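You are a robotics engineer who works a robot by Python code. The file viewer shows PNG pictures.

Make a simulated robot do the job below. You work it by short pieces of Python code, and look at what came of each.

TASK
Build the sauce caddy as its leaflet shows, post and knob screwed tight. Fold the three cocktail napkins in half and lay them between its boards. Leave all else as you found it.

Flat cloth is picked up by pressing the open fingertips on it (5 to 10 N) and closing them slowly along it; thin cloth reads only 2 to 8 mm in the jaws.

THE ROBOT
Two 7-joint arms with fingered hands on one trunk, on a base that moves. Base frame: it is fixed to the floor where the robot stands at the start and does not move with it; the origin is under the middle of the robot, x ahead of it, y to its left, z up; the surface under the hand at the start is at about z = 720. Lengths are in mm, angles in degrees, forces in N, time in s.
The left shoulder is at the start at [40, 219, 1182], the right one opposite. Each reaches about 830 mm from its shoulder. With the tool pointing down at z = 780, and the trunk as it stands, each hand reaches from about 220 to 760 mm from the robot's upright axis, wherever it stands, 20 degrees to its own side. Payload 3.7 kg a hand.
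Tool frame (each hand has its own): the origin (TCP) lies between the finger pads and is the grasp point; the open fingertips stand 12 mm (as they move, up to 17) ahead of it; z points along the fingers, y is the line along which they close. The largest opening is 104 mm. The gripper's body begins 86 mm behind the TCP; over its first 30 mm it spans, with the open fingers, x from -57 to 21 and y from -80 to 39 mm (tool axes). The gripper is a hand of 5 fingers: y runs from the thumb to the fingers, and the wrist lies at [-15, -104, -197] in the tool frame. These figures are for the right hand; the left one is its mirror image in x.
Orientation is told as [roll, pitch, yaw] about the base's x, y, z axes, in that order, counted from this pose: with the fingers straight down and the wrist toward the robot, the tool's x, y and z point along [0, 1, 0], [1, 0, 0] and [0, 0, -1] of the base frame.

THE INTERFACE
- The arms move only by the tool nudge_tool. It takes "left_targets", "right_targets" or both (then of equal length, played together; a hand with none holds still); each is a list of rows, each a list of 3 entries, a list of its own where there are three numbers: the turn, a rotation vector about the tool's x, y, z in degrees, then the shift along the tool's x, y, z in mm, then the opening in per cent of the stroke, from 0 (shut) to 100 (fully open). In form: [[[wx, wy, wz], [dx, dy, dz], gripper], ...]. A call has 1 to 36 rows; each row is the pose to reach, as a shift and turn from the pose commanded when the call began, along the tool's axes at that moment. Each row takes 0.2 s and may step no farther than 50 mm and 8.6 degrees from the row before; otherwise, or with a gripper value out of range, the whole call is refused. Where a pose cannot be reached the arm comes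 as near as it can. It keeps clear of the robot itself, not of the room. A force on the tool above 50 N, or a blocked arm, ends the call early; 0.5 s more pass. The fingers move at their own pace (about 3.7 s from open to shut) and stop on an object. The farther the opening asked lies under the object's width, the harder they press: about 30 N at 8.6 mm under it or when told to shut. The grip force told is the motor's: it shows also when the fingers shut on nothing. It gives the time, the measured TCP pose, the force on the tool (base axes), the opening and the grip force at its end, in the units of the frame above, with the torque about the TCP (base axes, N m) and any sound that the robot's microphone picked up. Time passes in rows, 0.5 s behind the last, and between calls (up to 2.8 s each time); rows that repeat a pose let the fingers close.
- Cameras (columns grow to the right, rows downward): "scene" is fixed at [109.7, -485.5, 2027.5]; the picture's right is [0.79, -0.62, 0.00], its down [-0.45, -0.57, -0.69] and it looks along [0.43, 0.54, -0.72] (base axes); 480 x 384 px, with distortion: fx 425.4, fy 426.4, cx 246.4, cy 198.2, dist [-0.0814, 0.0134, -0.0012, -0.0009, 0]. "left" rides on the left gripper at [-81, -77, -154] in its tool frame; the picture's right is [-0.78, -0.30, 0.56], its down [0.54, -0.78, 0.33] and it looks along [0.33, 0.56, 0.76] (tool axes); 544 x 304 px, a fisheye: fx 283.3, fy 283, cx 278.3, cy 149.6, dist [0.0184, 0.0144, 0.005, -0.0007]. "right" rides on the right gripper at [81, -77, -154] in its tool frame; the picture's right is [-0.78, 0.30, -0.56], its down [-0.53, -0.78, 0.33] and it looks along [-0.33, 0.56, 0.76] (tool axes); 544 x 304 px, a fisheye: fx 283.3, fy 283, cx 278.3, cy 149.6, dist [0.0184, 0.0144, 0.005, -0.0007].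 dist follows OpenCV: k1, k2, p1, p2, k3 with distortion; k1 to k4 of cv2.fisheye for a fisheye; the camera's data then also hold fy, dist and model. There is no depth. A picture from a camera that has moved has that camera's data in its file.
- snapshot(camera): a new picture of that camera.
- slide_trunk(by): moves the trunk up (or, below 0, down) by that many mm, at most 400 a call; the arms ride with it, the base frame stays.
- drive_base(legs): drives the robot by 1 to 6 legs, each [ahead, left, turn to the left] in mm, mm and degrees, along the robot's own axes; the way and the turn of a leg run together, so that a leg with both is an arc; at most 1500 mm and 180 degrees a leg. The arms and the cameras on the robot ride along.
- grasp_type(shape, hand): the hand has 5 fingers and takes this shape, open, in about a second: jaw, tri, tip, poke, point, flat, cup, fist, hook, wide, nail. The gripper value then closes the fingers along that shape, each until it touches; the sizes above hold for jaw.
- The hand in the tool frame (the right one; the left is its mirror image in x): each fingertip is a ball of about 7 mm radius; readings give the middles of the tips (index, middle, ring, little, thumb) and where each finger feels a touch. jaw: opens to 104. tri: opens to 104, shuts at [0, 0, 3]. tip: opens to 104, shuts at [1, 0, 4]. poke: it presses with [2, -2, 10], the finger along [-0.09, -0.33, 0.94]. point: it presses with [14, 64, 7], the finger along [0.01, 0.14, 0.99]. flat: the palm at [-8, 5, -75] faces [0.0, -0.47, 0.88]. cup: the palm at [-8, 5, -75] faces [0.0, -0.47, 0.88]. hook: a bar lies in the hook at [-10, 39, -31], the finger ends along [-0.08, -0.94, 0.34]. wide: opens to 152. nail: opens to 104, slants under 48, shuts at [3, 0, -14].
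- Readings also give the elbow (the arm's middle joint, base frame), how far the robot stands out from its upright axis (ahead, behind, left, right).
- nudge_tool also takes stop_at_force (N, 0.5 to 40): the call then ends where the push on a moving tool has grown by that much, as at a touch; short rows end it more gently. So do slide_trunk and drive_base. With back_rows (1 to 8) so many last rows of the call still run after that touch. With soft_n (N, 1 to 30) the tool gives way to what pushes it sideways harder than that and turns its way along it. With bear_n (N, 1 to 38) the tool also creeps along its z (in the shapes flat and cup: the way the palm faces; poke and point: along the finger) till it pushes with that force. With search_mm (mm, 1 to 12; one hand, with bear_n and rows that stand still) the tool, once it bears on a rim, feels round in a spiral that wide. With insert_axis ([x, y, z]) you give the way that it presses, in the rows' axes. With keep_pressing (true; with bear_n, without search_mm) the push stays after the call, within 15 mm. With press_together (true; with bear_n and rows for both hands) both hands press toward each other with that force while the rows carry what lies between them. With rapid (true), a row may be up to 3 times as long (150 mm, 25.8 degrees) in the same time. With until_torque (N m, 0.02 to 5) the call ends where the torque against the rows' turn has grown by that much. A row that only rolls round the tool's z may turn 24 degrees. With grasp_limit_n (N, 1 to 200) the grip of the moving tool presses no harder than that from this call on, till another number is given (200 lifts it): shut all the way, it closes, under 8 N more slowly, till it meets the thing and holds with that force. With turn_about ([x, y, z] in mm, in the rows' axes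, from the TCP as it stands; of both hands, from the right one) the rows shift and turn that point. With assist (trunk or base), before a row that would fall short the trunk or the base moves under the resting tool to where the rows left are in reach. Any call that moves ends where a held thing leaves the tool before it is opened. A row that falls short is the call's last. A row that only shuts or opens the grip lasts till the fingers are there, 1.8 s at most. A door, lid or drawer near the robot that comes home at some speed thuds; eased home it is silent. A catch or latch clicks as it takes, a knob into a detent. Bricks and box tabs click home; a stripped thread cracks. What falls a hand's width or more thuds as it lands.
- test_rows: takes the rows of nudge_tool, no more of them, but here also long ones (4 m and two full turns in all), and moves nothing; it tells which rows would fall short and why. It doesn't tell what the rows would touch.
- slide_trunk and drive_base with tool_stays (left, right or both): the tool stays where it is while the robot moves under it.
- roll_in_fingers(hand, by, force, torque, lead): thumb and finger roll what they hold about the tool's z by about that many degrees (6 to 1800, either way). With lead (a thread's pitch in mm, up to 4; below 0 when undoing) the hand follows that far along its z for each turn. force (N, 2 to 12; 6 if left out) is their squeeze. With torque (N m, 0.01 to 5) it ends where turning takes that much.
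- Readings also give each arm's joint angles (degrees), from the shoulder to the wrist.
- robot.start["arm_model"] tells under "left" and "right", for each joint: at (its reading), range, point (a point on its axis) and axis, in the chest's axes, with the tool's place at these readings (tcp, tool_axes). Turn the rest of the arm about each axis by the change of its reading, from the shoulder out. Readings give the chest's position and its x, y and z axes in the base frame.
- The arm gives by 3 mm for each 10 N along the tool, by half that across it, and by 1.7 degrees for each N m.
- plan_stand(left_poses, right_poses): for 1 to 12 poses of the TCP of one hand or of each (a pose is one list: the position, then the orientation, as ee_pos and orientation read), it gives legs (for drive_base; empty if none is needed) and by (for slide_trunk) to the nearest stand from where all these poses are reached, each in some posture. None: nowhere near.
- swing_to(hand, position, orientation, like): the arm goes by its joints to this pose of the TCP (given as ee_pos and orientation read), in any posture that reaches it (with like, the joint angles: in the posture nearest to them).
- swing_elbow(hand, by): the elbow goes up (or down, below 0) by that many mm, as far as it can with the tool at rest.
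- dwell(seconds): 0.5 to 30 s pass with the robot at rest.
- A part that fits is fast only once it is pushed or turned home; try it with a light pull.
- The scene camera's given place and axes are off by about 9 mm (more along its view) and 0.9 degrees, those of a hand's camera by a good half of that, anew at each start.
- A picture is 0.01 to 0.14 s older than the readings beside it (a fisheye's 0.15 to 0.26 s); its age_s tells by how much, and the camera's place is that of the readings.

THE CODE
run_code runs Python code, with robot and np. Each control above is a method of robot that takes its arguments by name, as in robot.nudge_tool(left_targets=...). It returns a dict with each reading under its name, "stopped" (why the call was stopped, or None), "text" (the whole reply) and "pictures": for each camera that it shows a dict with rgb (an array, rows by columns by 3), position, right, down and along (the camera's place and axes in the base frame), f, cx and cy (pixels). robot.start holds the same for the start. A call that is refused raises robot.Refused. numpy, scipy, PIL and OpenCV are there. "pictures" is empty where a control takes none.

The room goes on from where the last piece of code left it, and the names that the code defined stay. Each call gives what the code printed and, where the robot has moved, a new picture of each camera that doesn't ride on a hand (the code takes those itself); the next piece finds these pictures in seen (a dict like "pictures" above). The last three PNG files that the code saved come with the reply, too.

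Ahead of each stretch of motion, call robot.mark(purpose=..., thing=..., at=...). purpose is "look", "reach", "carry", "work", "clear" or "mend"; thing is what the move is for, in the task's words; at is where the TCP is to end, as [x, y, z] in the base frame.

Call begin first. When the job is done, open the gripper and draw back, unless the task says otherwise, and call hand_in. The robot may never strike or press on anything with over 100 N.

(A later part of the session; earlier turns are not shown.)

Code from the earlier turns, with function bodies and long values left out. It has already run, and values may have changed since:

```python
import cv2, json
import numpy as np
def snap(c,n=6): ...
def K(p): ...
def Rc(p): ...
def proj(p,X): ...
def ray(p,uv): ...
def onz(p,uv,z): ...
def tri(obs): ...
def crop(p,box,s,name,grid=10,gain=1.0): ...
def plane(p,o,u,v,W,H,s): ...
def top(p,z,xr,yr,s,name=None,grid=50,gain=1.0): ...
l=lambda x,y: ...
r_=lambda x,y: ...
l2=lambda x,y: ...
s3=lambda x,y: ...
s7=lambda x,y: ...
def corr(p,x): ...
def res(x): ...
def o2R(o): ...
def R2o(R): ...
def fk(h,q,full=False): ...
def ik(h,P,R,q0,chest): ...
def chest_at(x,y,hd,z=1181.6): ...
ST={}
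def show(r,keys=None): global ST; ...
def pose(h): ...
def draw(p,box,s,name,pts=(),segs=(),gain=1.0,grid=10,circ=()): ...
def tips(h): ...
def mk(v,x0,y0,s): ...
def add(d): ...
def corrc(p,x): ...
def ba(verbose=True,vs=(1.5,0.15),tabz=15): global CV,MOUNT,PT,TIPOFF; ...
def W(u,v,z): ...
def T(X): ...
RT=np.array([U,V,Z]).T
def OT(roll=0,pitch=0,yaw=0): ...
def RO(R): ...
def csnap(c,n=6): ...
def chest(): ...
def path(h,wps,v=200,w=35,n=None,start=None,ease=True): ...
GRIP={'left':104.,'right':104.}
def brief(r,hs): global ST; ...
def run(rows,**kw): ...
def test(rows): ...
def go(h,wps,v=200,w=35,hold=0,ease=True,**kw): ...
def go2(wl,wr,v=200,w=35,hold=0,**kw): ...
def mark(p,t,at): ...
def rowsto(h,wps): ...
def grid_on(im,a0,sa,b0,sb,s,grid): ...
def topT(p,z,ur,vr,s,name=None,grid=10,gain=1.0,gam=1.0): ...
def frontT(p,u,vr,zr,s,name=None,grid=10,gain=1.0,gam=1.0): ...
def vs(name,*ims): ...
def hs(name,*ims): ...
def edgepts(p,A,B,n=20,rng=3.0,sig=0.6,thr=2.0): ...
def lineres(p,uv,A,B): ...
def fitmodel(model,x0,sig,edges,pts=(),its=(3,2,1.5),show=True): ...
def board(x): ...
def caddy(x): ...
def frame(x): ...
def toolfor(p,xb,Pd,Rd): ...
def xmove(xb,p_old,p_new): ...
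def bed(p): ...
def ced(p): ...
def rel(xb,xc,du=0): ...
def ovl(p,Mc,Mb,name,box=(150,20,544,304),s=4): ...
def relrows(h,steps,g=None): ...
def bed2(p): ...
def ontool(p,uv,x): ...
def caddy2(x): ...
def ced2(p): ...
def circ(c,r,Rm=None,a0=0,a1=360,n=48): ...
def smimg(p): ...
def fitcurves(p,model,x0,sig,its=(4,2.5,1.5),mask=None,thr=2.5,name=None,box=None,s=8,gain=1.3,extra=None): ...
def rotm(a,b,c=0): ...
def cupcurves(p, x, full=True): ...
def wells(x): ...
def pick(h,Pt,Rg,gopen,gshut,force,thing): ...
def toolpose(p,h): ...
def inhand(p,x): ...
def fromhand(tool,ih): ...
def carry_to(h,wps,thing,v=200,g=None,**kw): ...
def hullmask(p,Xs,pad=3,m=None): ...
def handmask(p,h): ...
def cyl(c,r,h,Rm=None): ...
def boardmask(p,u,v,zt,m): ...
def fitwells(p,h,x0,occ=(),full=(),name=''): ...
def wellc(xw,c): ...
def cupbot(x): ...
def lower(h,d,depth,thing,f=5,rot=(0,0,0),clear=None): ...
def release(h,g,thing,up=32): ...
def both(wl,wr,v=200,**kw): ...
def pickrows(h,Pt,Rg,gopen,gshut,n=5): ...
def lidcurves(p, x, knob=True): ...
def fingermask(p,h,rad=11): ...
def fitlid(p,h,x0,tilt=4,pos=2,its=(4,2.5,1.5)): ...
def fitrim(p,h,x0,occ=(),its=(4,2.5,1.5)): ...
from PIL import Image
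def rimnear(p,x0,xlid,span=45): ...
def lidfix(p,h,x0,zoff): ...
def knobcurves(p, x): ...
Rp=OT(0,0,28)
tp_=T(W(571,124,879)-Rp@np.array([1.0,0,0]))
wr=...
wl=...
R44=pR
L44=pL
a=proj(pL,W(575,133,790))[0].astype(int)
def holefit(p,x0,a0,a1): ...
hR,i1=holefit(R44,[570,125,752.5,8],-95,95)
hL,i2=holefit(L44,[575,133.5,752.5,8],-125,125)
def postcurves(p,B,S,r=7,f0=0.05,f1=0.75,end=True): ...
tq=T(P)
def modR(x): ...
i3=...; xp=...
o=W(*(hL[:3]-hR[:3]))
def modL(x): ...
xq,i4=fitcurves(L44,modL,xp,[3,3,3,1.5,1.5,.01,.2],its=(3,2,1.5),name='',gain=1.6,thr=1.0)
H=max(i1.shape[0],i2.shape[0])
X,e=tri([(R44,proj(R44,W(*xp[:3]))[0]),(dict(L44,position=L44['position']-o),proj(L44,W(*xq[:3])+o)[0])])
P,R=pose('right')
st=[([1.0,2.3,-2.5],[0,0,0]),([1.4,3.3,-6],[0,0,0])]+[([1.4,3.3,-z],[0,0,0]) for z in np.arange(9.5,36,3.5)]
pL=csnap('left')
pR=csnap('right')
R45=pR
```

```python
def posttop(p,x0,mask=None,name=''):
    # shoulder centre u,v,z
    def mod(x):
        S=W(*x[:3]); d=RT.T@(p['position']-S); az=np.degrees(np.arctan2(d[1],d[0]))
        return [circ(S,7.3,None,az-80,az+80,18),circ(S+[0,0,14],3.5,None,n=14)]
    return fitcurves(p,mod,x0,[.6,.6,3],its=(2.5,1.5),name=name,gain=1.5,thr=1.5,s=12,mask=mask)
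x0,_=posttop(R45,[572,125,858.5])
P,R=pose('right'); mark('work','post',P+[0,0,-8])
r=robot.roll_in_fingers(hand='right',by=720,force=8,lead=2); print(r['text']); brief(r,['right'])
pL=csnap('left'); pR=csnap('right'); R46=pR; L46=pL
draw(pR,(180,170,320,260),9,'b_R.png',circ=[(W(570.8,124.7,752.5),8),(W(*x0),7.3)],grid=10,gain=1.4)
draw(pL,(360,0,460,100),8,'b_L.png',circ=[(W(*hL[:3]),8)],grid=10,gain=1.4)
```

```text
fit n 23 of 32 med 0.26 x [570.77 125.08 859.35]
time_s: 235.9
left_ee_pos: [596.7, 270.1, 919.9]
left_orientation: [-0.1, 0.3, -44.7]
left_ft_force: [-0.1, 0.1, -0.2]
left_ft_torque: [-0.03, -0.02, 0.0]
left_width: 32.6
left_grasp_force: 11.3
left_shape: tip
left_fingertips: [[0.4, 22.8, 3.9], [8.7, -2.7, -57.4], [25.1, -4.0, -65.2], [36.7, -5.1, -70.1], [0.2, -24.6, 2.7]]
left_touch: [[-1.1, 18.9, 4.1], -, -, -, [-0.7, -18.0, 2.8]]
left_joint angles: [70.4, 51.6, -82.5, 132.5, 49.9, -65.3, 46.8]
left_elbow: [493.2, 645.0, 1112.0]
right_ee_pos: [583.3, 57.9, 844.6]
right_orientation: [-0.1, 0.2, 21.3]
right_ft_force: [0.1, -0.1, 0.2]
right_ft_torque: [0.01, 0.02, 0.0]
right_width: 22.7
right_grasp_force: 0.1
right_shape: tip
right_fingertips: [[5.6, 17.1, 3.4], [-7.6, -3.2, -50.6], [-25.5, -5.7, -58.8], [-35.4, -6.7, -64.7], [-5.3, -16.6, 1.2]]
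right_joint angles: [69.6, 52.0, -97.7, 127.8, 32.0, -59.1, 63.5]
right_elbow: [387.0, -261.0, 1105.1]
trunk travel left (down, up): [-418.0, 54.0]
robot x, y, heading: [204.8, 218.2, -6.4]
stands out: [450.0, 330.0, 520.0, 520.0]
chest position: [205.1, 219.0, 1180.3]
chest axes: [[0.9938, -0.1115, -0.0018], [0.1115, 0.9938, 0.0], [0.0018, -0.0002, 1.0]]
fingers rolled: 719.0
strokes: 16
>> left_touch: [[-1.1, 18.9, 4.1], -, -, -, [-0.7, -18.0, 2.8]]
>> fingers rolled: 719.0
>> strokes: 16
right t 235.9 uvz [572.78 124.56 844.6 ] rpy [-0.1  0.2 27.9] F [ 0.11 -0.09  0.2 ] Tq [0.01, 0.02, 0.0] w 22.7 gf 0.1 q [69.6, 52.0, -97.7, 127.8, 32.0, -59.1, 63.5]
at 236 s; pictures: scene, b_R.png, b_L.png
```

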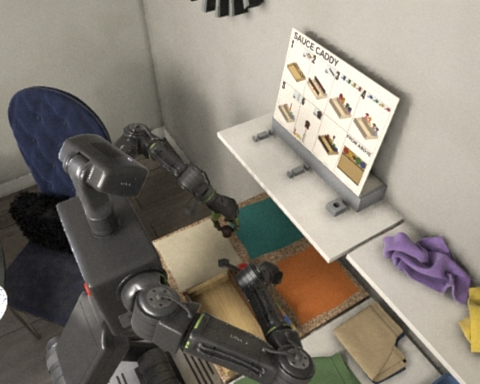

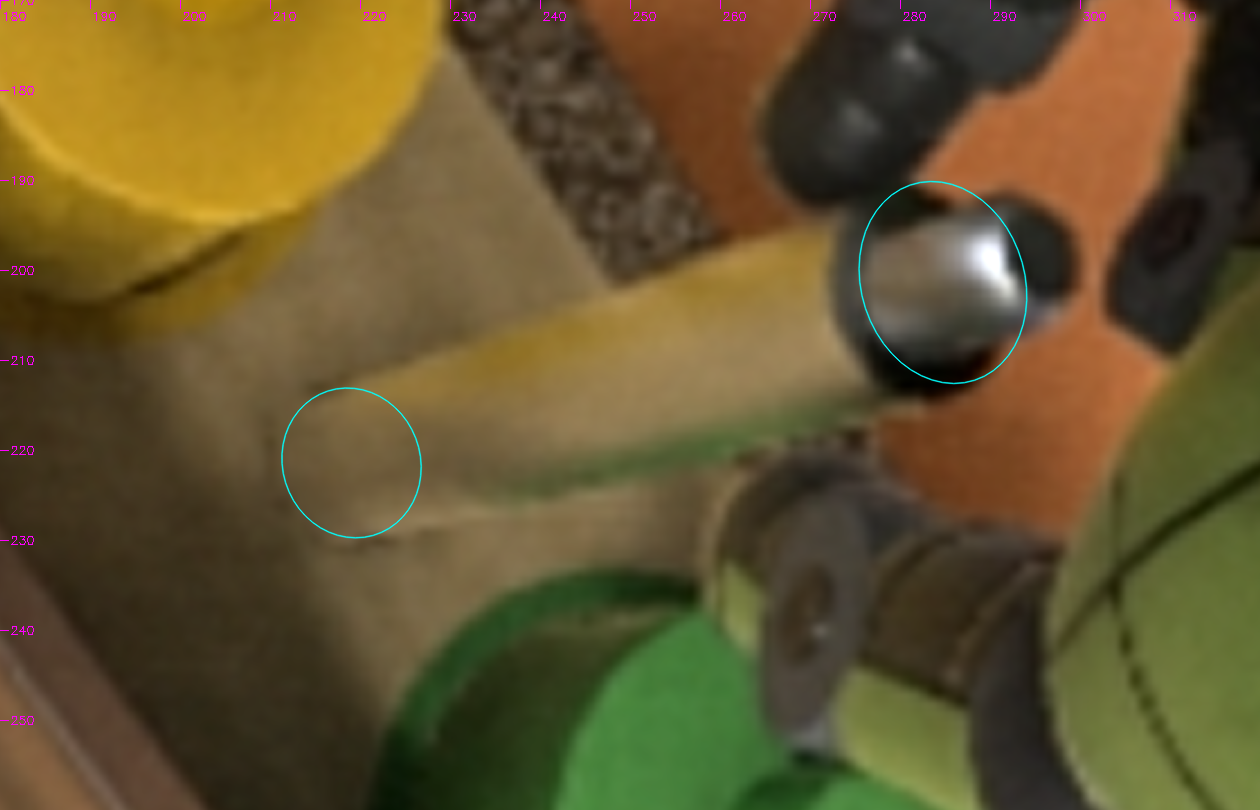

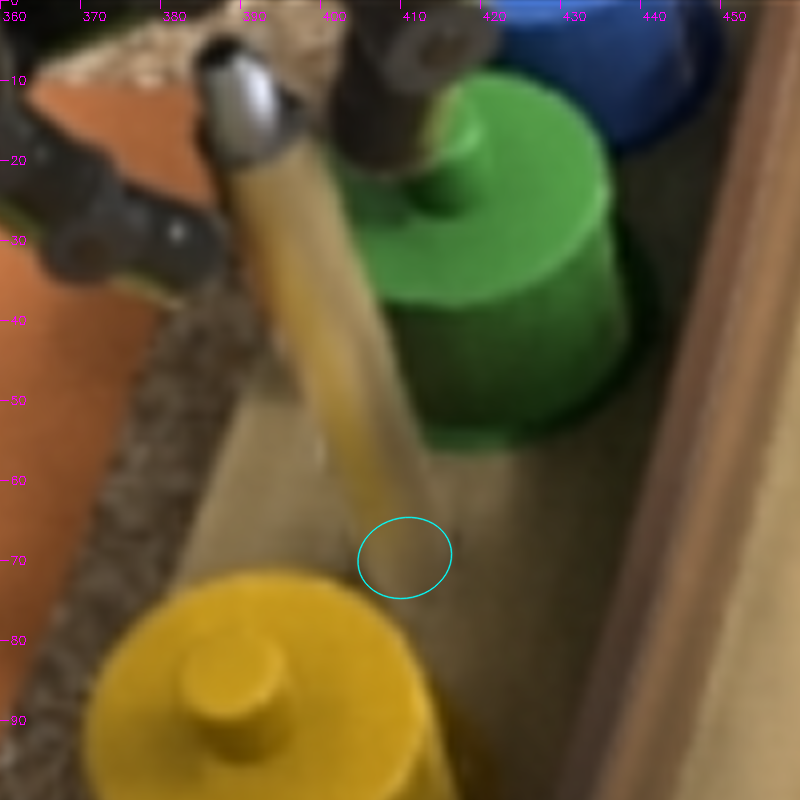

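```python
def say(r):
    for ln in r['text'].split('\n'):
        if not ln.startswith(('left_','right_','trunk','robot x','stands out','chest')): print('|',ln)
def shiftL(pa,pb,box):
    a=pa['rgb'][box[1]:box[3],box[0]:box[2]].astype(np.float32).mean(2); b=pb['rgb'][box[1]:box[3],box[0]:box[2]].astype(np.float32).mean(2)
    M=np.eye(2,3,dtype=np.float32); cc,M=cv2.findTransformECC(a,b,M,cv2.MOTION_TRANSLATION); return M[:,2],cc
x1,_=posttop(R46,[570.8,125,855.3])
P,R=pose('right'); mark('work','post',P+[0,0,-6])
r=robot.roll_in_fingers(hand='right',by=1300,force=10,lead=2); say(r); brief(r,['right'])
pL=csnap('left'); pR=csnap('right'); R47=pR; L47=pL
x2,_=posttop(R47,[x1[0],x1[1],x1[2]-(844.6-T(pose('right')[0])[2])])
draw(pR,(180,170,320,260),9,'b_R.png',circ=[(W(570.8,124.7,752.5),8),(W(*x1),7.3)],grid=10,gain=1.4)
draw(pL,(360,0,460,100),8,'b_L.png',circ=[(W(*hL[:3]),8)],grid=10,gain=1.4)
```

```text
fit n 26 of 32 med 0.19 x [570.45 125.04 856.18]
| time_s: 298.5
| fingers rolled: 486.0
| strokes: 11
>> left_mean force: [0.04, -0.16, -0.27]
>> left_touch: [[-0.6, 19.6, 4.0], -, -, -, [-0.3, -18.9, 3.1]]
>> right_mean force: [-2.28, -1.27, -0.47]
>> fingers rolled: 486.0
>> strokes: 11
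right t 298.5 uvz [571.9  120.83 846.3 ] rpy [  0.   -0.9 -62.4] F [-0.11  0.09  0.1 ] Tq [0.02, 0.0, 0.0] w 20.5 gf 0.1 q [74.4, 22.4, -100.5, 112.9, 53.9, -115.4, 153.7]
  fit n 17 of 32 med 0.25 x [570.62 125.04 858.86]
at 299 s; pictures: scene, b_R.png, b_L.png
```

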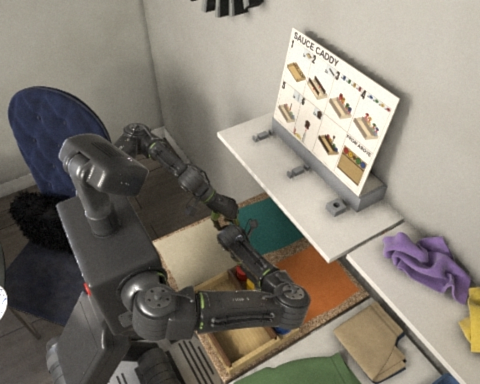

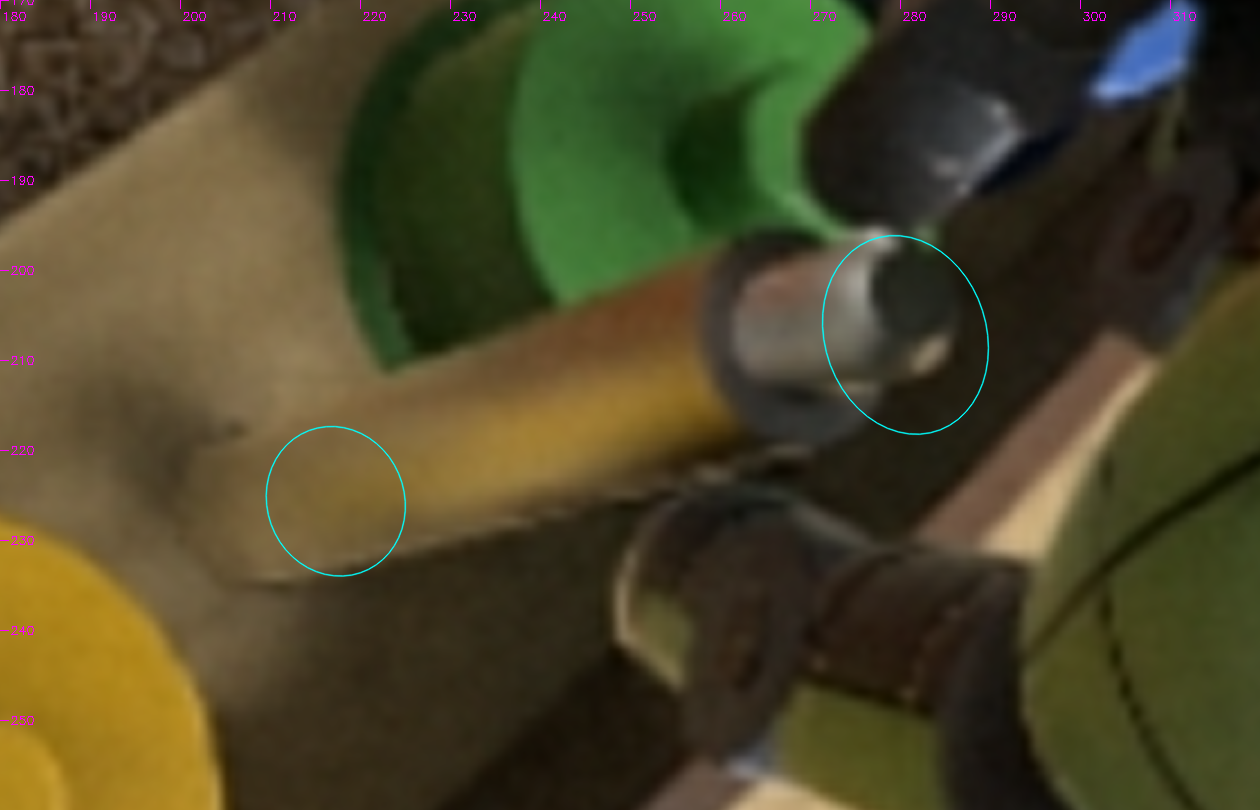

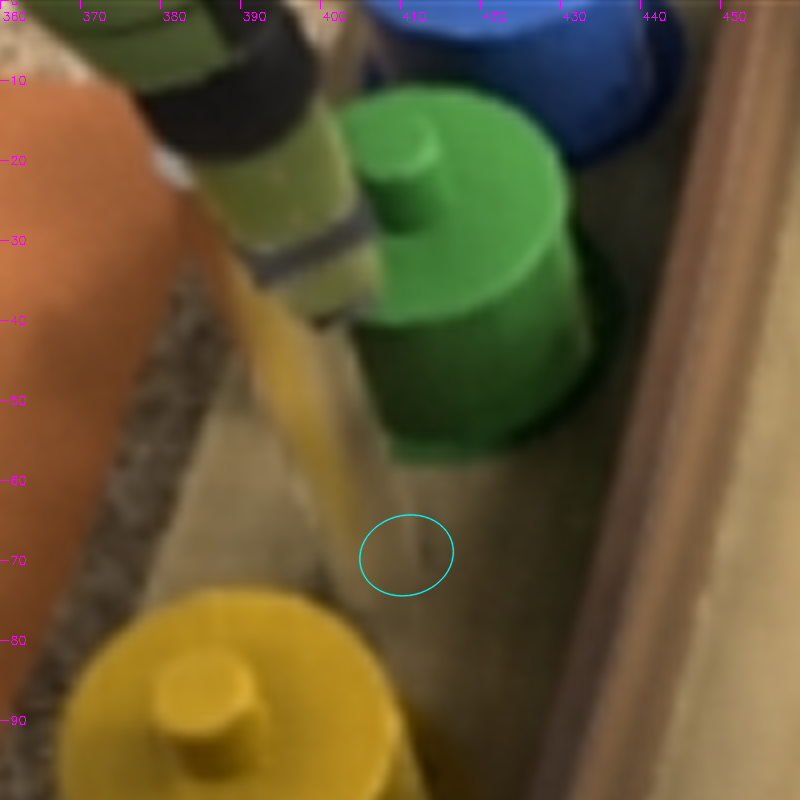

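```python
print(r['text']); print({k:v for k,v in r.items() if k not in ('text','pictures') and not k.startswith(('left_','right_'))})
pS=csnap('scene'); draw(pS,(170,200,370,384),6,'b_S.png',grid=0,gain=1.3)
draw(L47,(0,0,544,304),2.5,'b_L.png',grid=0,gain=1.3); draw(R47,(0,0,544,304),2.5,'b_R.png',grid=0,gain=1.3)
```

```text
time_s: 298.5
left_ee_pos: [597.0, 270.8, 919.7]
left_orientation: [-0.2, 0.2, -44.7]
left_ft_force: [0.1, -0.2, -0.3]
left_mean force: [0.04, -0.16, -0.27]
left_ft_torque: [0.0, 0.01, 0.01]
left_width: 32.0
left_grasp_force: 11.8
left_shape: tip
left_fingertips: [[-1.2, 22.7, 3.4], [8.7, -2.7, -57.4], [25.1, -4.0, -65.2], [36.7, -5.1, -70.1], [-0.4, -24.3, 2.8]]
left_touch: [[-0.6, 19.6, 4.0], -, -, -, [-0.3, -18.9, 3.1]]
left_joint angles: [70.4, 51.6, -82.5, 132.6, 49.8, -65.4, 46.8]
left_elbow: [493.2, 645.0, 1112.0]
right_ee_pos: [582.0, 54.3, 846.3]
right_orientation: [0.0, -0.9, -69.0]
right_ft_force: [-0.1, 0.1, 0.1]
right_mean force: [-2.28, -1.27, -0.47]
right_ft_torque: [0.02, 0.0, 0.0]
right_width: 20.5
right_grasp_force: 0.1
right_shape: tip
right_fingertips: [[0.8, 17.6, 4.4], [-7.2, -4.1, -47.9], [-24.9, -7.8, -56.4], [-36.1, -8.3, -62.5], [-0.7, -19.7, 3.2]]
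right_joint angles: [74.4, 22.4, -100.5, 112.9, 53.9, -115.4, 153.7]
right_elbow: [494.0, -137.1, 1096.2]
trunk travel left (down, up): [-418.0, 54.0]
robot x, y, heading: [204.9, 218.3, -6.4]
stands out: [440.0, 330.0, 520.0, 380.0]
chest position: [205.7, 219.6, 1180.5]
chest axes: [[0.9938, -0.1113, -0.002], [0.1113, 0.9938, -0.0006], [0.0021, 0.0004, 1.0]]
fingers rolled: 486.0
strokes: 11
{'stopped': None, 'time_s': 298.5, 'trunk travel left (down, up)': [-418.0, 54.0], 'robot x, y, heading': [204.9, 218.3, -6.4], 'stands out': [440.0, 330.0, 520.0, 380.0], 'chest position': [205.7, 219.6, 1180.5], 'chest axes': [[0.9938, -0.1113, -0.002], [0.1113, 0.9938, -0.0006], [0.0021, 0.0004, 1.0]], 'fingers rolled': 486.0, 'strokes': 11}
at 299 s; pictures: b_S.png, b_L.png, b_R.png
```

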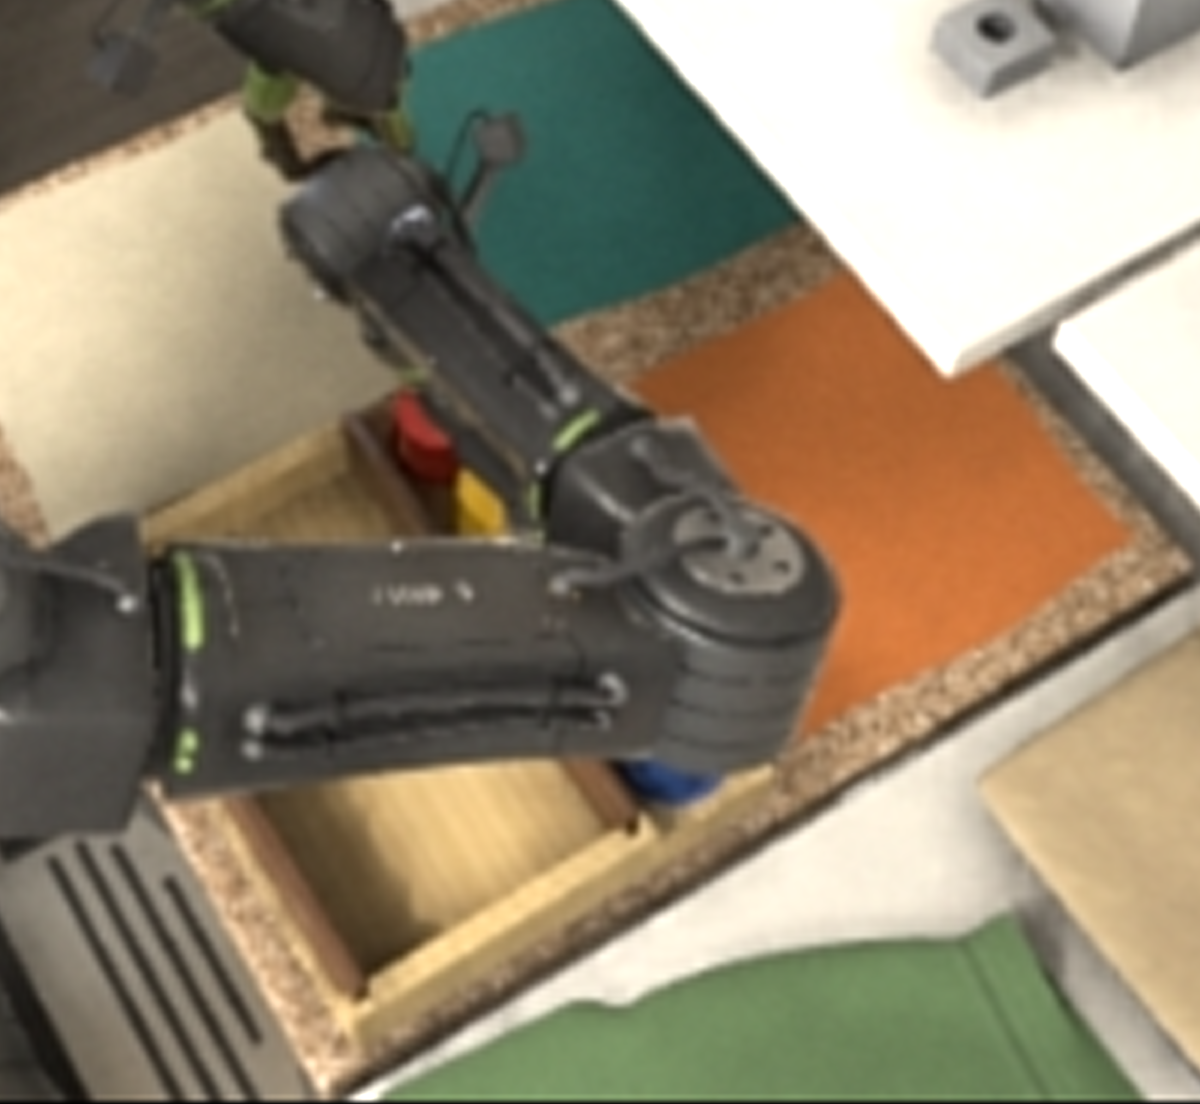

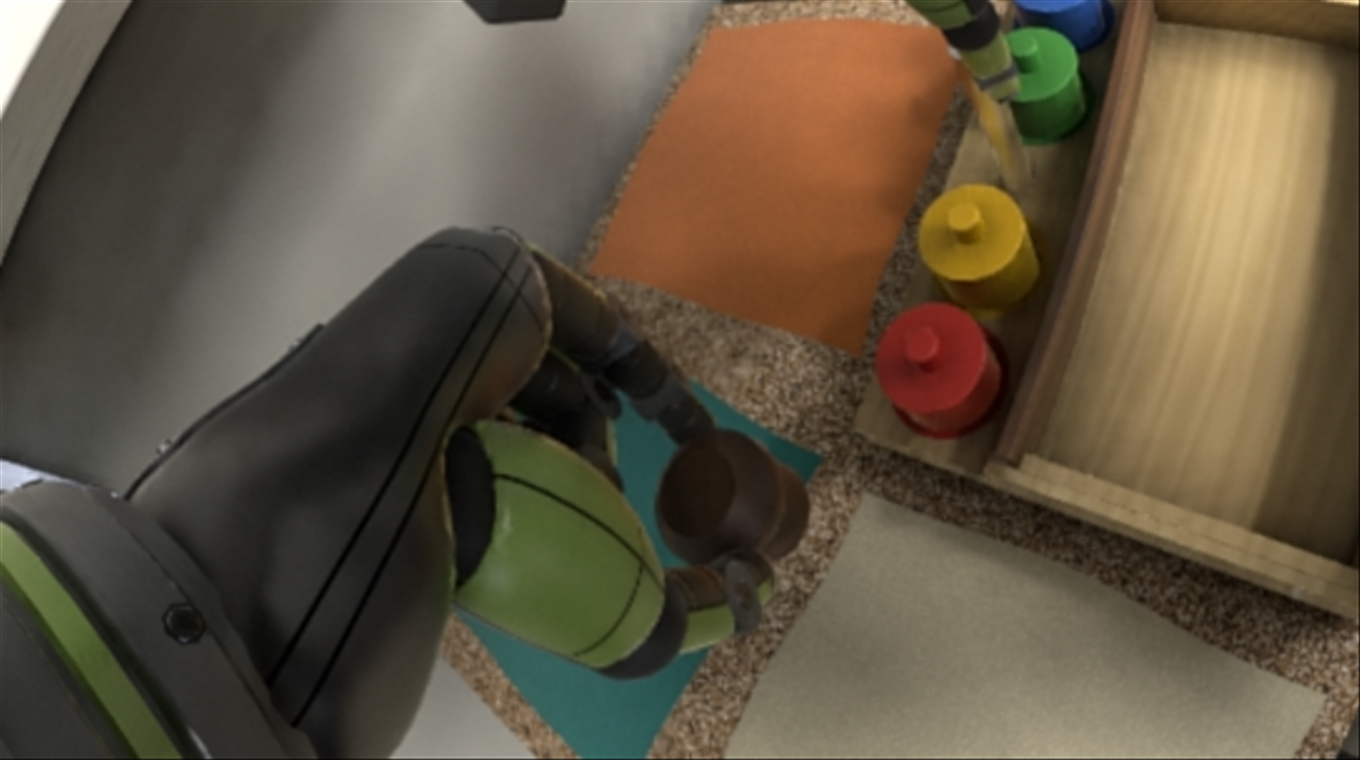

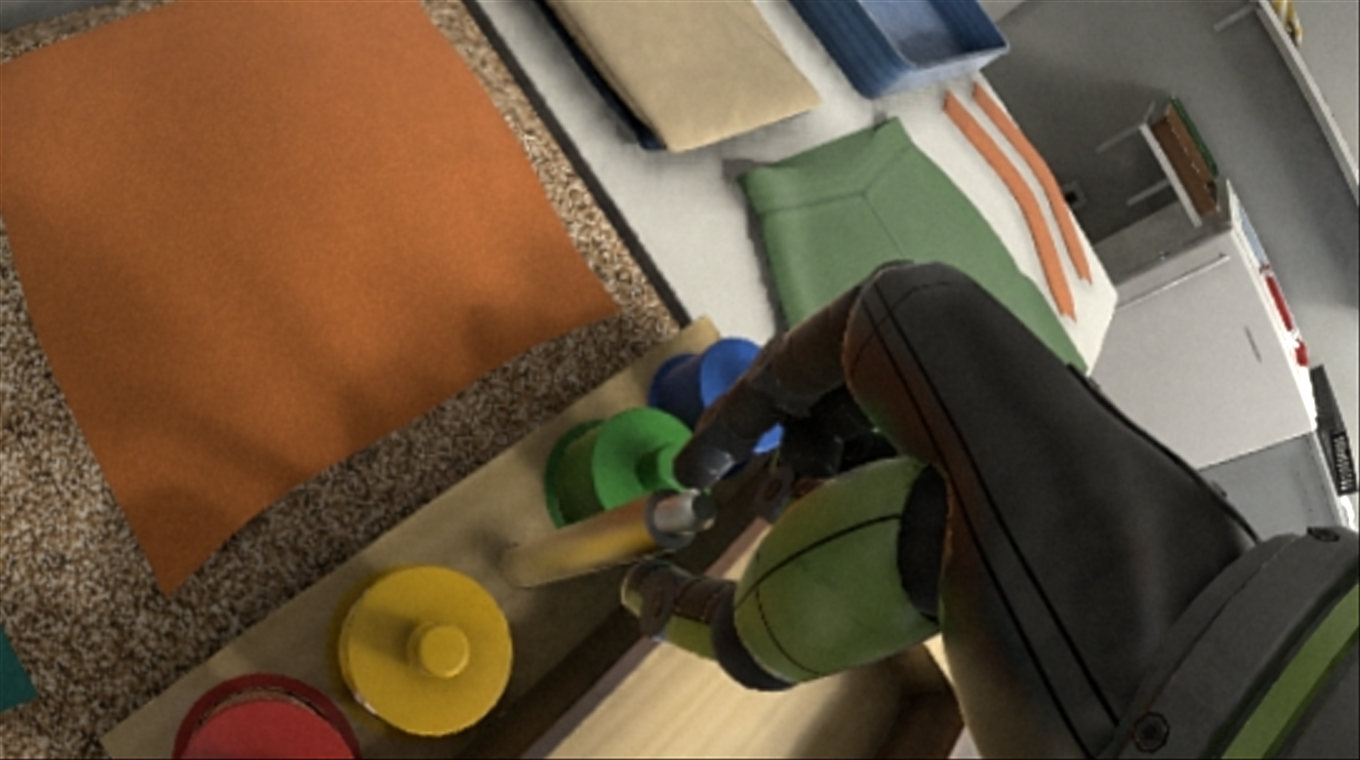

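```python
def lidz(p,x0,z=786.):
    def mod(x):
        c=W(x[0],x[1],z); return [circ(c,25.2,None,n=40),circ(c+[0,0,13.5],7.7,None,n=18)]
    return fitcurves(p,mod,x0,[5,5],its=(4,2.5,1.5),name='',thr=1.0,gain=1.5)
out={}
for nm,p,d in [('L46',L46,(0,0)),('L47',L47,(6,3))]:
    for c,v in [('red',248.5),('yellow',184.5),('green',81)]:
        out[nm,c]=lidz(p,[574.5+d[0],v+d[1]])[0]
for c in ('red','yellow','green'): print(c,out['L47',c]-out['L46',c])
xh,i1=holefit(R47,[577,127,752.5,8],-95,95)
Xh=T(onz(R47,(209,226),752.5)).ravel(); print('hole in R47',Xh)
for z in range(846,860,2): print(z,proj(R47,W(Xh[0],Xh[1],z)))
Xh6=T(onz(R46,(218.3,221.7),752.5)).ravel(); print('hole in R46',Xh6)
for z in range(850,862,2): print(z,proj(R46,W(Xh6[0],Xh6[1],z)))
for c,v in [('yellow',176),('green',72.5)]:
    print(c,lidz(R47,[576,v+3])[0])
```

```text
fit n 43 of 58 med 0.51 x [573.52 247.37]
  fit n 44 of 58 med 0.24 x [576.6  183.71]
  fit n 37 of 58 med 0.20 x [574.25  80.51]
  fit n 41 of 58 med 0.29 x [575.97 251.55]
  fit n 45 of 58 med 0.25 x [579.82 188.64]
  fit n 41 of 58 med 0.28 x [580.63  85.18]
red [2.45 4.18]
yellow [3.22 4.92]
green [6.38 4.68]
  fit n 15 of 24 med 0.15 x [577.2  127.13 752.5    6.74]
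hole in R47 [575.42 131.92 752.5 ]
846 [[261.33 209.61]]
848 [[262.94 209.09]]
850 [[264.58 208.55]]
852 [[266.24 208.01]]
854 [[267.94 207.45]]
856 [[269.66 206.89]]
858 [[271.42 206.31]]
hole in R46 [569.92 124.9  752.5 ]
850 [[276.   204.77]]
852 [[277.72 204.24]]
854 [[279.46 203.7 ]]
856 [[281.23 203.16]]
858 [[283.03 202.6 ]]
860 [[284.86 202.03]]
  fit n 22 of 58 med 0.60 x [576.   177.76]
yellow [576.   177.76]
  fit n 22 of 58 med 0.24 x [574.59  75.3 ]
green [574.59  75.3 ]
at 299 s; pictures: none, as the robot has not moved
```

```python
Rp=OT(0,0,30); Pp=W(575.2,129.7,844.5)-Rp@np.array([-1.0,-1.0,0])
mark('reach','post',Pp)
r=robot.grasp_type(shape='tri',hand='right'); brief(r,['right']); GRIP['right']=104
rr=path('right',[(W(574,127,845.5),OT(0,0,-30),85),(Pp,Rp,30)],200,w=40)
t=test({'right':rr}); assert 'every row' in t['text']
r=run({'right':rr})
pR=csnap('right'); R48=pR
x,im=posttop(pR,[575.2,129.7,854.2],mask=fingermask(pR,'right'))
P,R=pR['tool']; print((W(*x)-P)@R,pR['tips'][[0,1,4]])
draw(pR,(180,160,320,260),9,'b_R.png',circ=[(W(575.2,129.7,752.5),8),(W(575.2,129.7,854.2),7.3)],grid=10,gain=1.4)
```

```text
>> left_touch: [[-1.1, 18.5, 4.1], -, -, -, [-0.6, -18.4, 2.2]]
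right t 299.4 uvz [571.73 120.61 846.1 ] rpy [ -0.1  -0.9 -62.5] F [ 0.12 -0.19  0.1 ] Tq [0.02, 0.02, 0.0] w 91.5 gf 0.0 q [74.3, 22.5, -100.6, 112.9, 53.9, -115.4, 153.7]
test: every row is in reach
right fingertips at the last pose, as now bent (base frame): [[637.0, 95.0, 842.0], [644.0, 79.0, 841.0], [590.0, 38.0, 900.0], [594.0, 28.0, 907.0], [533.0, 41.0, 843.0]]
>> left_touch: [[-1.8, 19.4, 3.5], -, -, -, [0.1, -18.9, 3.0]]
>> right joints allow a turn about the tool's z of: [110.0, -30.0]
right t 303.4 uvz [575.1  130.57 844.7 ] rpy [ 0.3  0.  30.3] F [-0.19 -0.12  0.1 ] Tq [0.01, -0.02, -0.01] w 28.2 gf 0.0 q [94.2, 44.9, -126.2, 126.9, 28.6, -47.4, 81.3]
  fit n 21 of 32 med 0.14 x [574.95 129.49 856.53]
[ -0.79  -0.68 -11.84] [[  8.   19.8   3.9]
 [ -8.6  19.3   2.9]
 [  0.3 -21.2   3.4]]
at 303 s; pictures: scene, b_R.png
```

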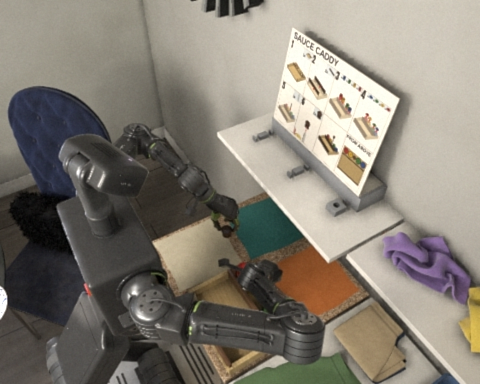

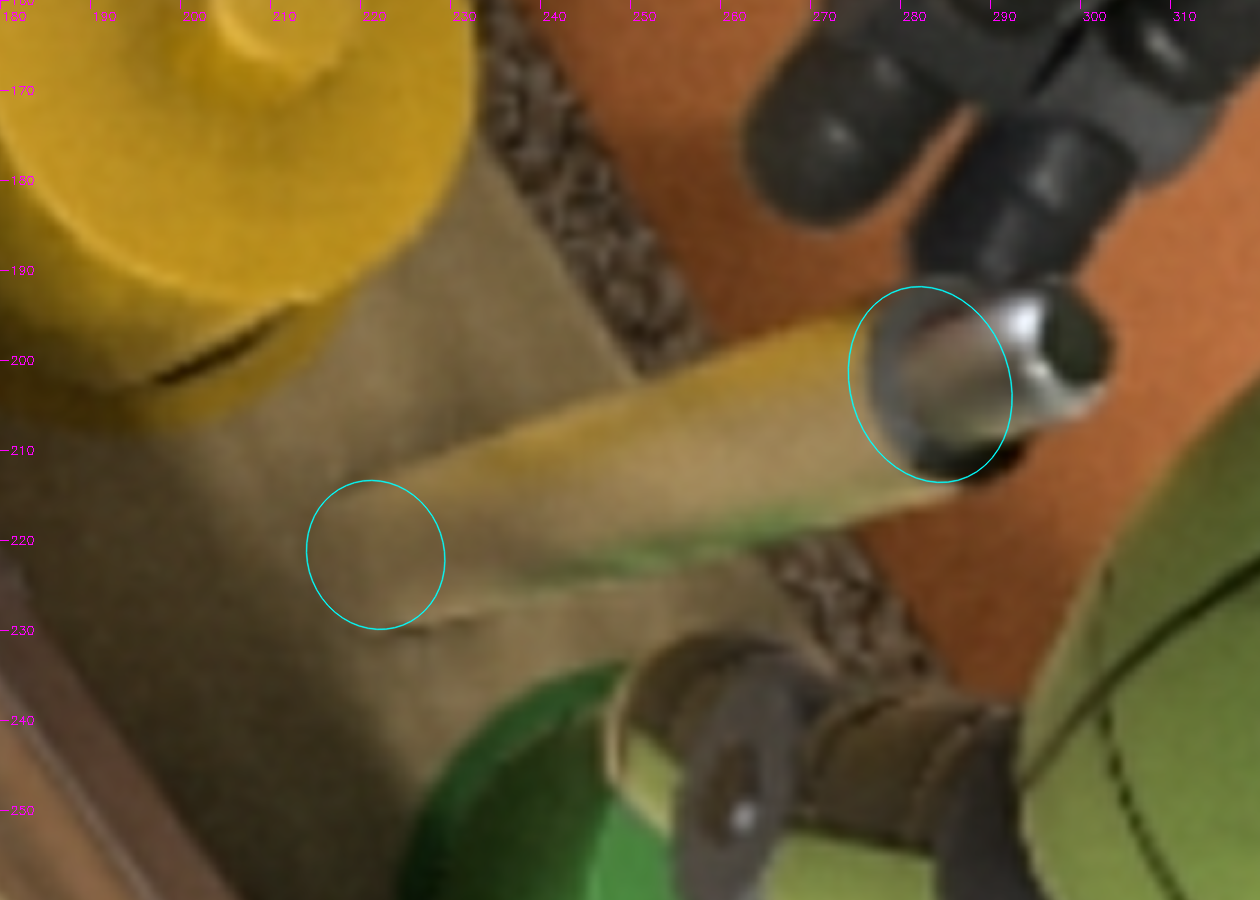

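```python
P,R=pose('right'); mark('work','post',P)
r=run({'right':[[[0,0,0],[0,0,0],0.]]*2},grasp_limit_n=30)
tc=ST['right_touch']; print(tc)
L48=csnap('left')
rows=[[[0,0,a],[0,0,0],0.] for a in np.arange(3,43,3.)]
r=run({'right':rows},until_torque=0.25,turn_about=[-0.5,0,0])
L49=csnap('left'); R49=csnap('right')
for c,v in [('red',252),('yellow',189),('green',85)]:
    a=lidz(L48,[579,v])[0]; b=lidz(L49,a)[0]; print(c,b-a)
draw(R49,(180,160,320,260),8,'b_R.png',grid=10,gain=1.4)
```

```text
>> left_mean force: [-0.01, -0.13, -0.22]
>> left_touch: [[-1.0, 18.2, 3.6], -, -, -, [-0.5, -18.5, 2.8]]
>> right_mean force: [-0.44, 0.51, 0.22]
>> right_touch: [[3.9, 5.3, 2.6], [-8.0, 9.7, 4.8], -, -, [-1.4, -4.2, 1.8]]
>> right joints allow a turn about the tool's z of: [110.0, -30.0]
right t 305.3 uvz [573.64 131.91 844.3 ] rpy [ 0.4  0.  30.4] F [-3.57  3.01  0.1 ] Tq [0.05, -0.09, 0.08] w 6.7 gf 29.9 q [94.1, 44.9, -126.2, 127.0, 28.4, -47.4, 81.4]
[[3.9, 5.3, 2.6], [-8.0, 9.7, 4.8], None, None, [-1.4, -4.2, 1.8]]
>> left_touch: [[-1.3, 18.6, 3.4], -, -, -, [0.1, -18.5, 2.7]]
>> right joints allow a turn about the tool's z of: [80.0, -60.0]
>> stopped in row 11 (right hand): the held thing left the tool; the commanded pose is now the measured one
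right t 308.2 uvz [579.39 130.96 845.6 ] rpy [ 0.2 -0.5 -0.6] F [ 3.17  0.47 -0.5 ] Tq [0.02, 0.02, 0.05] w 0.0 gf 30.0 q [87.1, 36.9, -118.6, 128.0, 29.7, -76.7, 109.0]
  fit n 43 of 58 med 0.35 x [576.02 252.44]
  fit n 28 of 58 med 0.28 x [577.46 251.88]
red [ 1.43 -0.55]
  fit n 45 of 58 med 0.34 x [580.19 188.9 ]
  fit n 26 of 58 med 0.24 x [582.11 186.27]
yellow [ 1.92 -2.63]
  fit n 40 of 58 med 0.28 x [580.73  85.49]
  fit n 24 of 58 med 0.30 x [583.43  82.75]
green [ 2.7  -2.74]
at 308 s; pictures: scene, b_R.png
```

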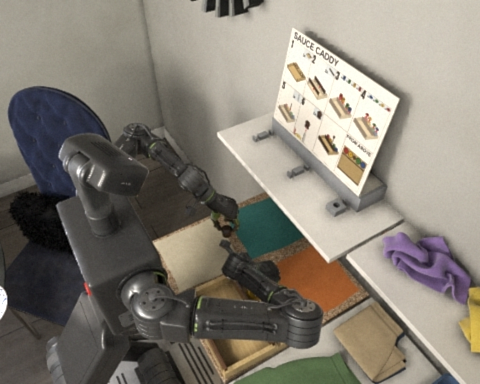

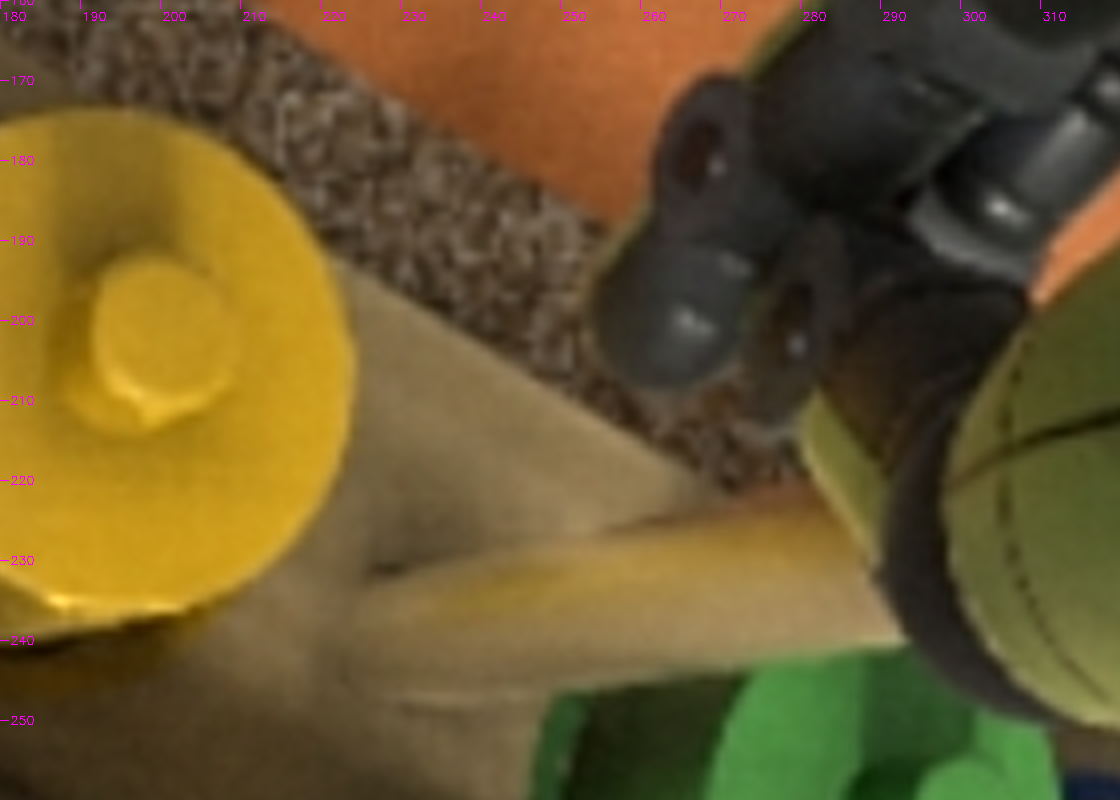

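```python
draw(L49,(0,0,544,304),2.5,'b_L.png',grid=0,gain=1.3); draw(R49,(0,0,544,304),2.5,'b_R.png',grid=0,gain=1.3)
draw(L49,(330,0,470,190),6,'b_S.png',grid=10,gain=1.5)
print(ST['right_fingertips'],ST['right_touch'])
P,R=R49['tool']; Xh=onz(R49,(227.5,240),752.5).ravel(); print(T(Xh),(Xh-P)@R)
```

```text
[[5.6, 2.3, 4.2], [-8.8, 2.3, 0.1], [-24.5, -4.8, -65.5], [-37.2, -4.9, -70.1], [0.2, 11.3, -5.4]] [[3.9, 5.3, 2.6], [-8.0, 9.7, 4.8], None, None, [-1.4, -4.2, 1.8]]
[566.44 117.39 752.5 ] [-14.03 -13.62  92.94]
at 308 s; pictures: b_L.png, b_R.png, b_S.png
```

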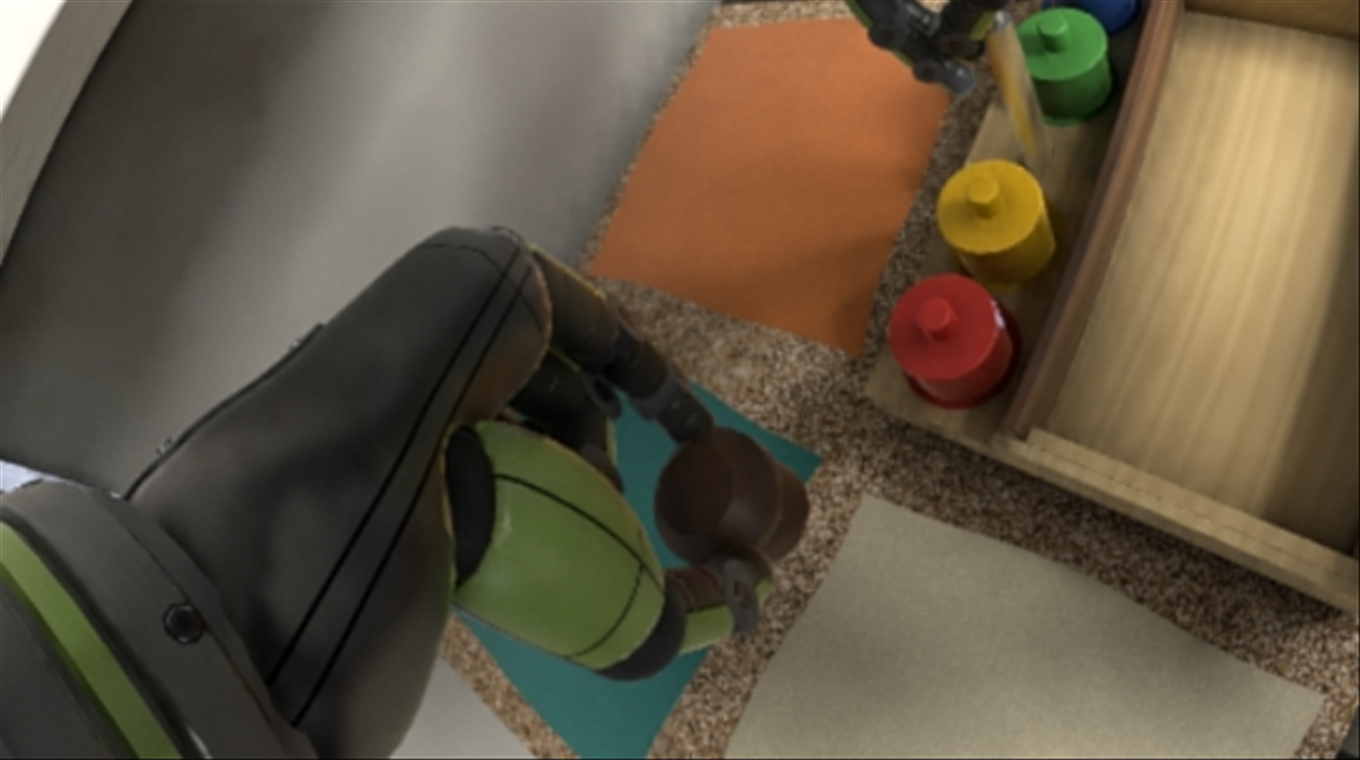

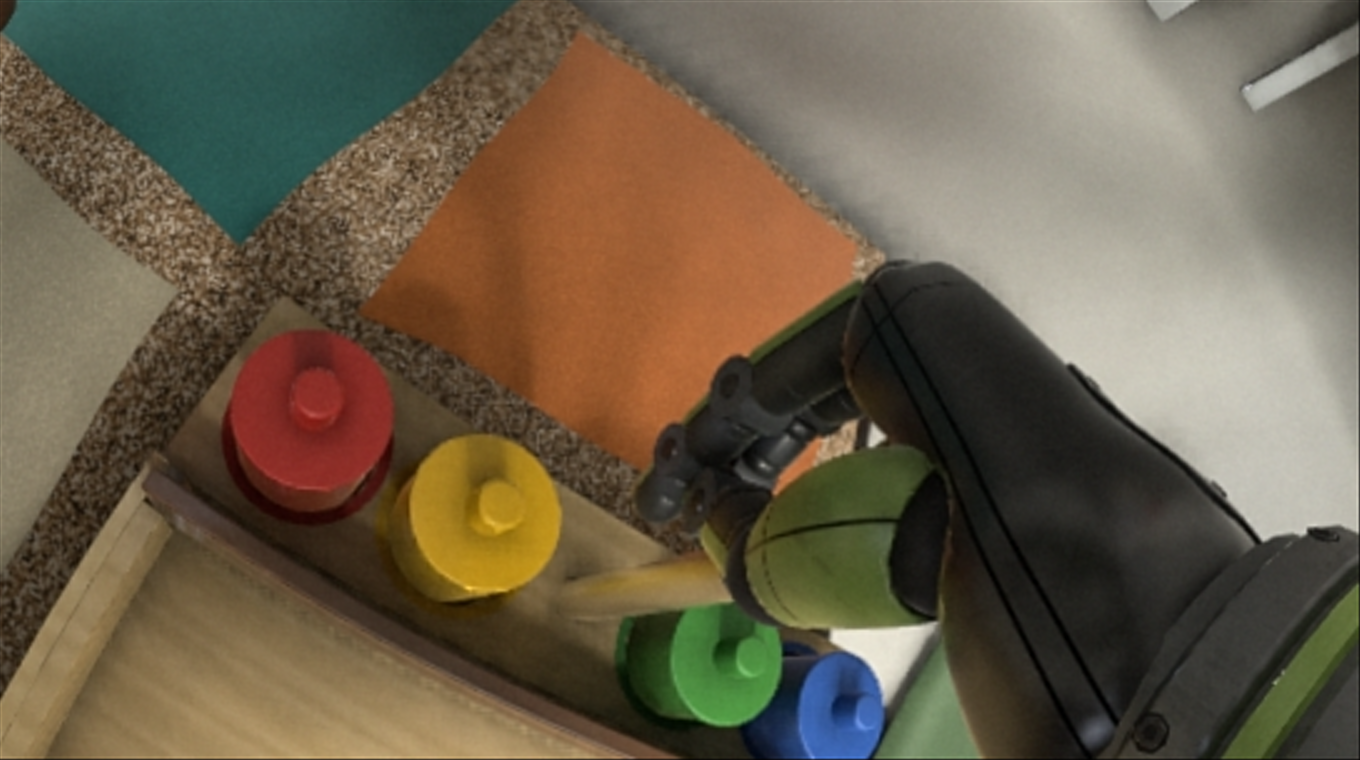

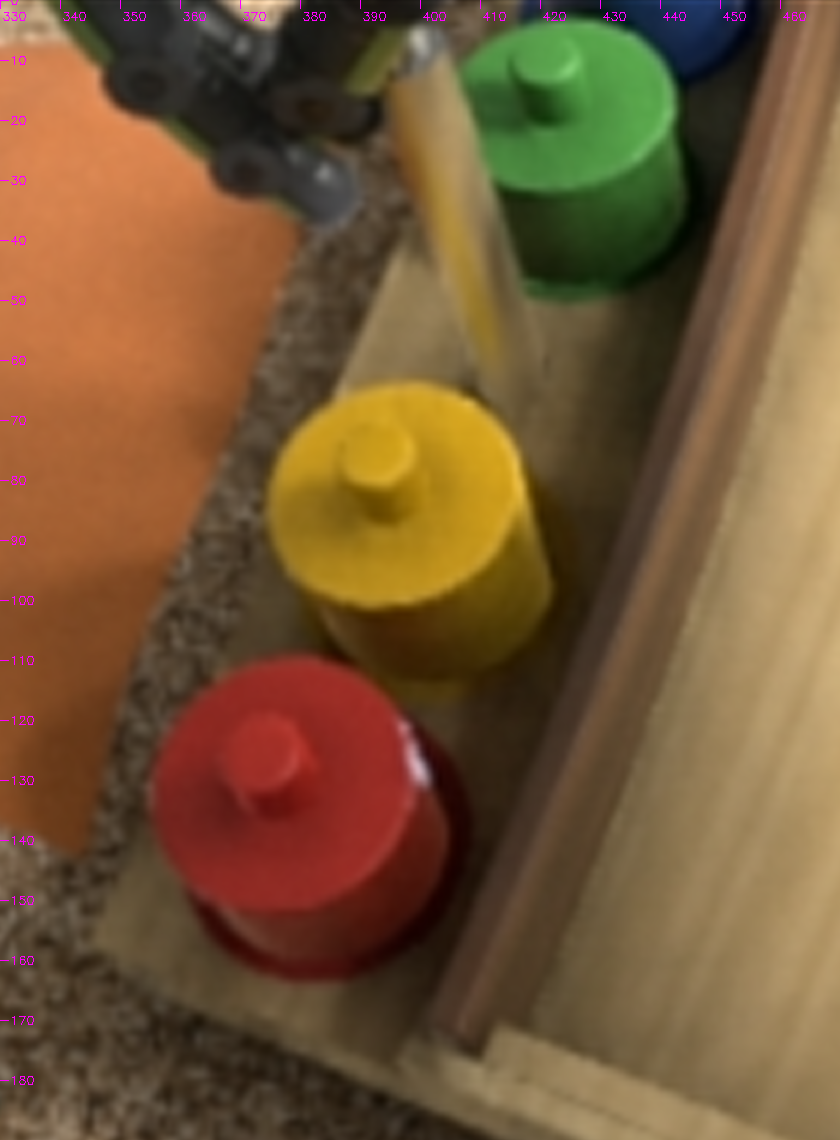

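```python
P,R=pose('right'); mark('mend','post',P+R@np.array([12,4,0]))
r=run({'right':[[[0,0,0],[5,2,0],0.],[[0,0,0],[12,4,0],10.]]})
r=robot.grasp_type(shape='tip',hand='right'); brief(r,['right']); GRIP['right']=104
pR=csnap('right'); pL=csnap('left'); L50=pL
x,im=posttop(pR,[566.4,117.4,854.5],mask=fingermask(pR,'right'))
draw(pR,(180,170,340,280),8,'b_R.png',circ=[(W(566.4,117.4,752.5),8),(W(566.4,117.4,854.5),7.3)],grid=10,gain=1.4)
for c,v in [('red',238),('yellow',175),('green',71)]: a=lidz(pL,[571,v])[0]
```

```text
>> left_touch: [[-0.8, 18.3, 4.3], -, -, -, [0.9, -18.9, 3.3]]
>> right joints allow a turn about the tool's z of: [80.0, -60.0]
right t 309.1 uvz [582.68 143.42 845.3 ] rpy [ 0.2 -0.4 -0.6] F [ 0.12 -0.19  0.3 ] Tq [0.03, 0.04, 0.01] w 8.3 gf 0.1 q [86.5, 34.5, -117.4, 126.4, 30.9, -77.4, 109.1]
>> left_touch: [[-0.9, 19.3, 5.4], -, -, -, [-0.1, -19.4, 3.3]]
right t 310.0 uvz [582.29 143.28 845.8 ] rpy [ 0.2 -0.4 -0.6] F [ 0.12 -0.19  0.2 ] Tq [0.03, 0.03, 0.01] w 93.1 gf 0.0 q [86.6, 34.5, -117.4, 126.5, 30.9, -77.4, 109.1]
Traceback (most recent call last):
  File "code104", line 5, in <module>
    x,im=posttop(pR,[566.4,117.4,854.5],mask=fingermask(pR,'right'))
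         ~~~~~~~^^^^^^^^^^^^^^^^^^^^^^^^^^^^^^^^^^^^^^^^^^^^^^^^^^^^
  File "code97", line 6, in posttop
    return fitcurves(p,mod,x0,[.6,.6,3],its=(2.5,1.5),name=name,gain=1.5,thr=1.5,s=12,mask=mask)
  File "code44", line 23, in fitcurves
    x=least_squares(res,x,x_scale=sig,loss='cauchy').x
      ~~~~~~~~~~~~~^^^^^^^^^^^^^^^^^^^^^^^^^^^^^^^^^
  File "code44", line 22, in res
    def res(x): return np.r_[((proj(p,np.vstack(model(x))[sel])-Q)*N).sum(1)/0.4,(x-x0)/sig]
                               ~~~~~~~~~~~~~~~~~~~~~~~~~~~~~~~~^~
ValueError: operands could not be broadcast together with shapes (0,2) (0,)
at 313 s; pictures: scene
```

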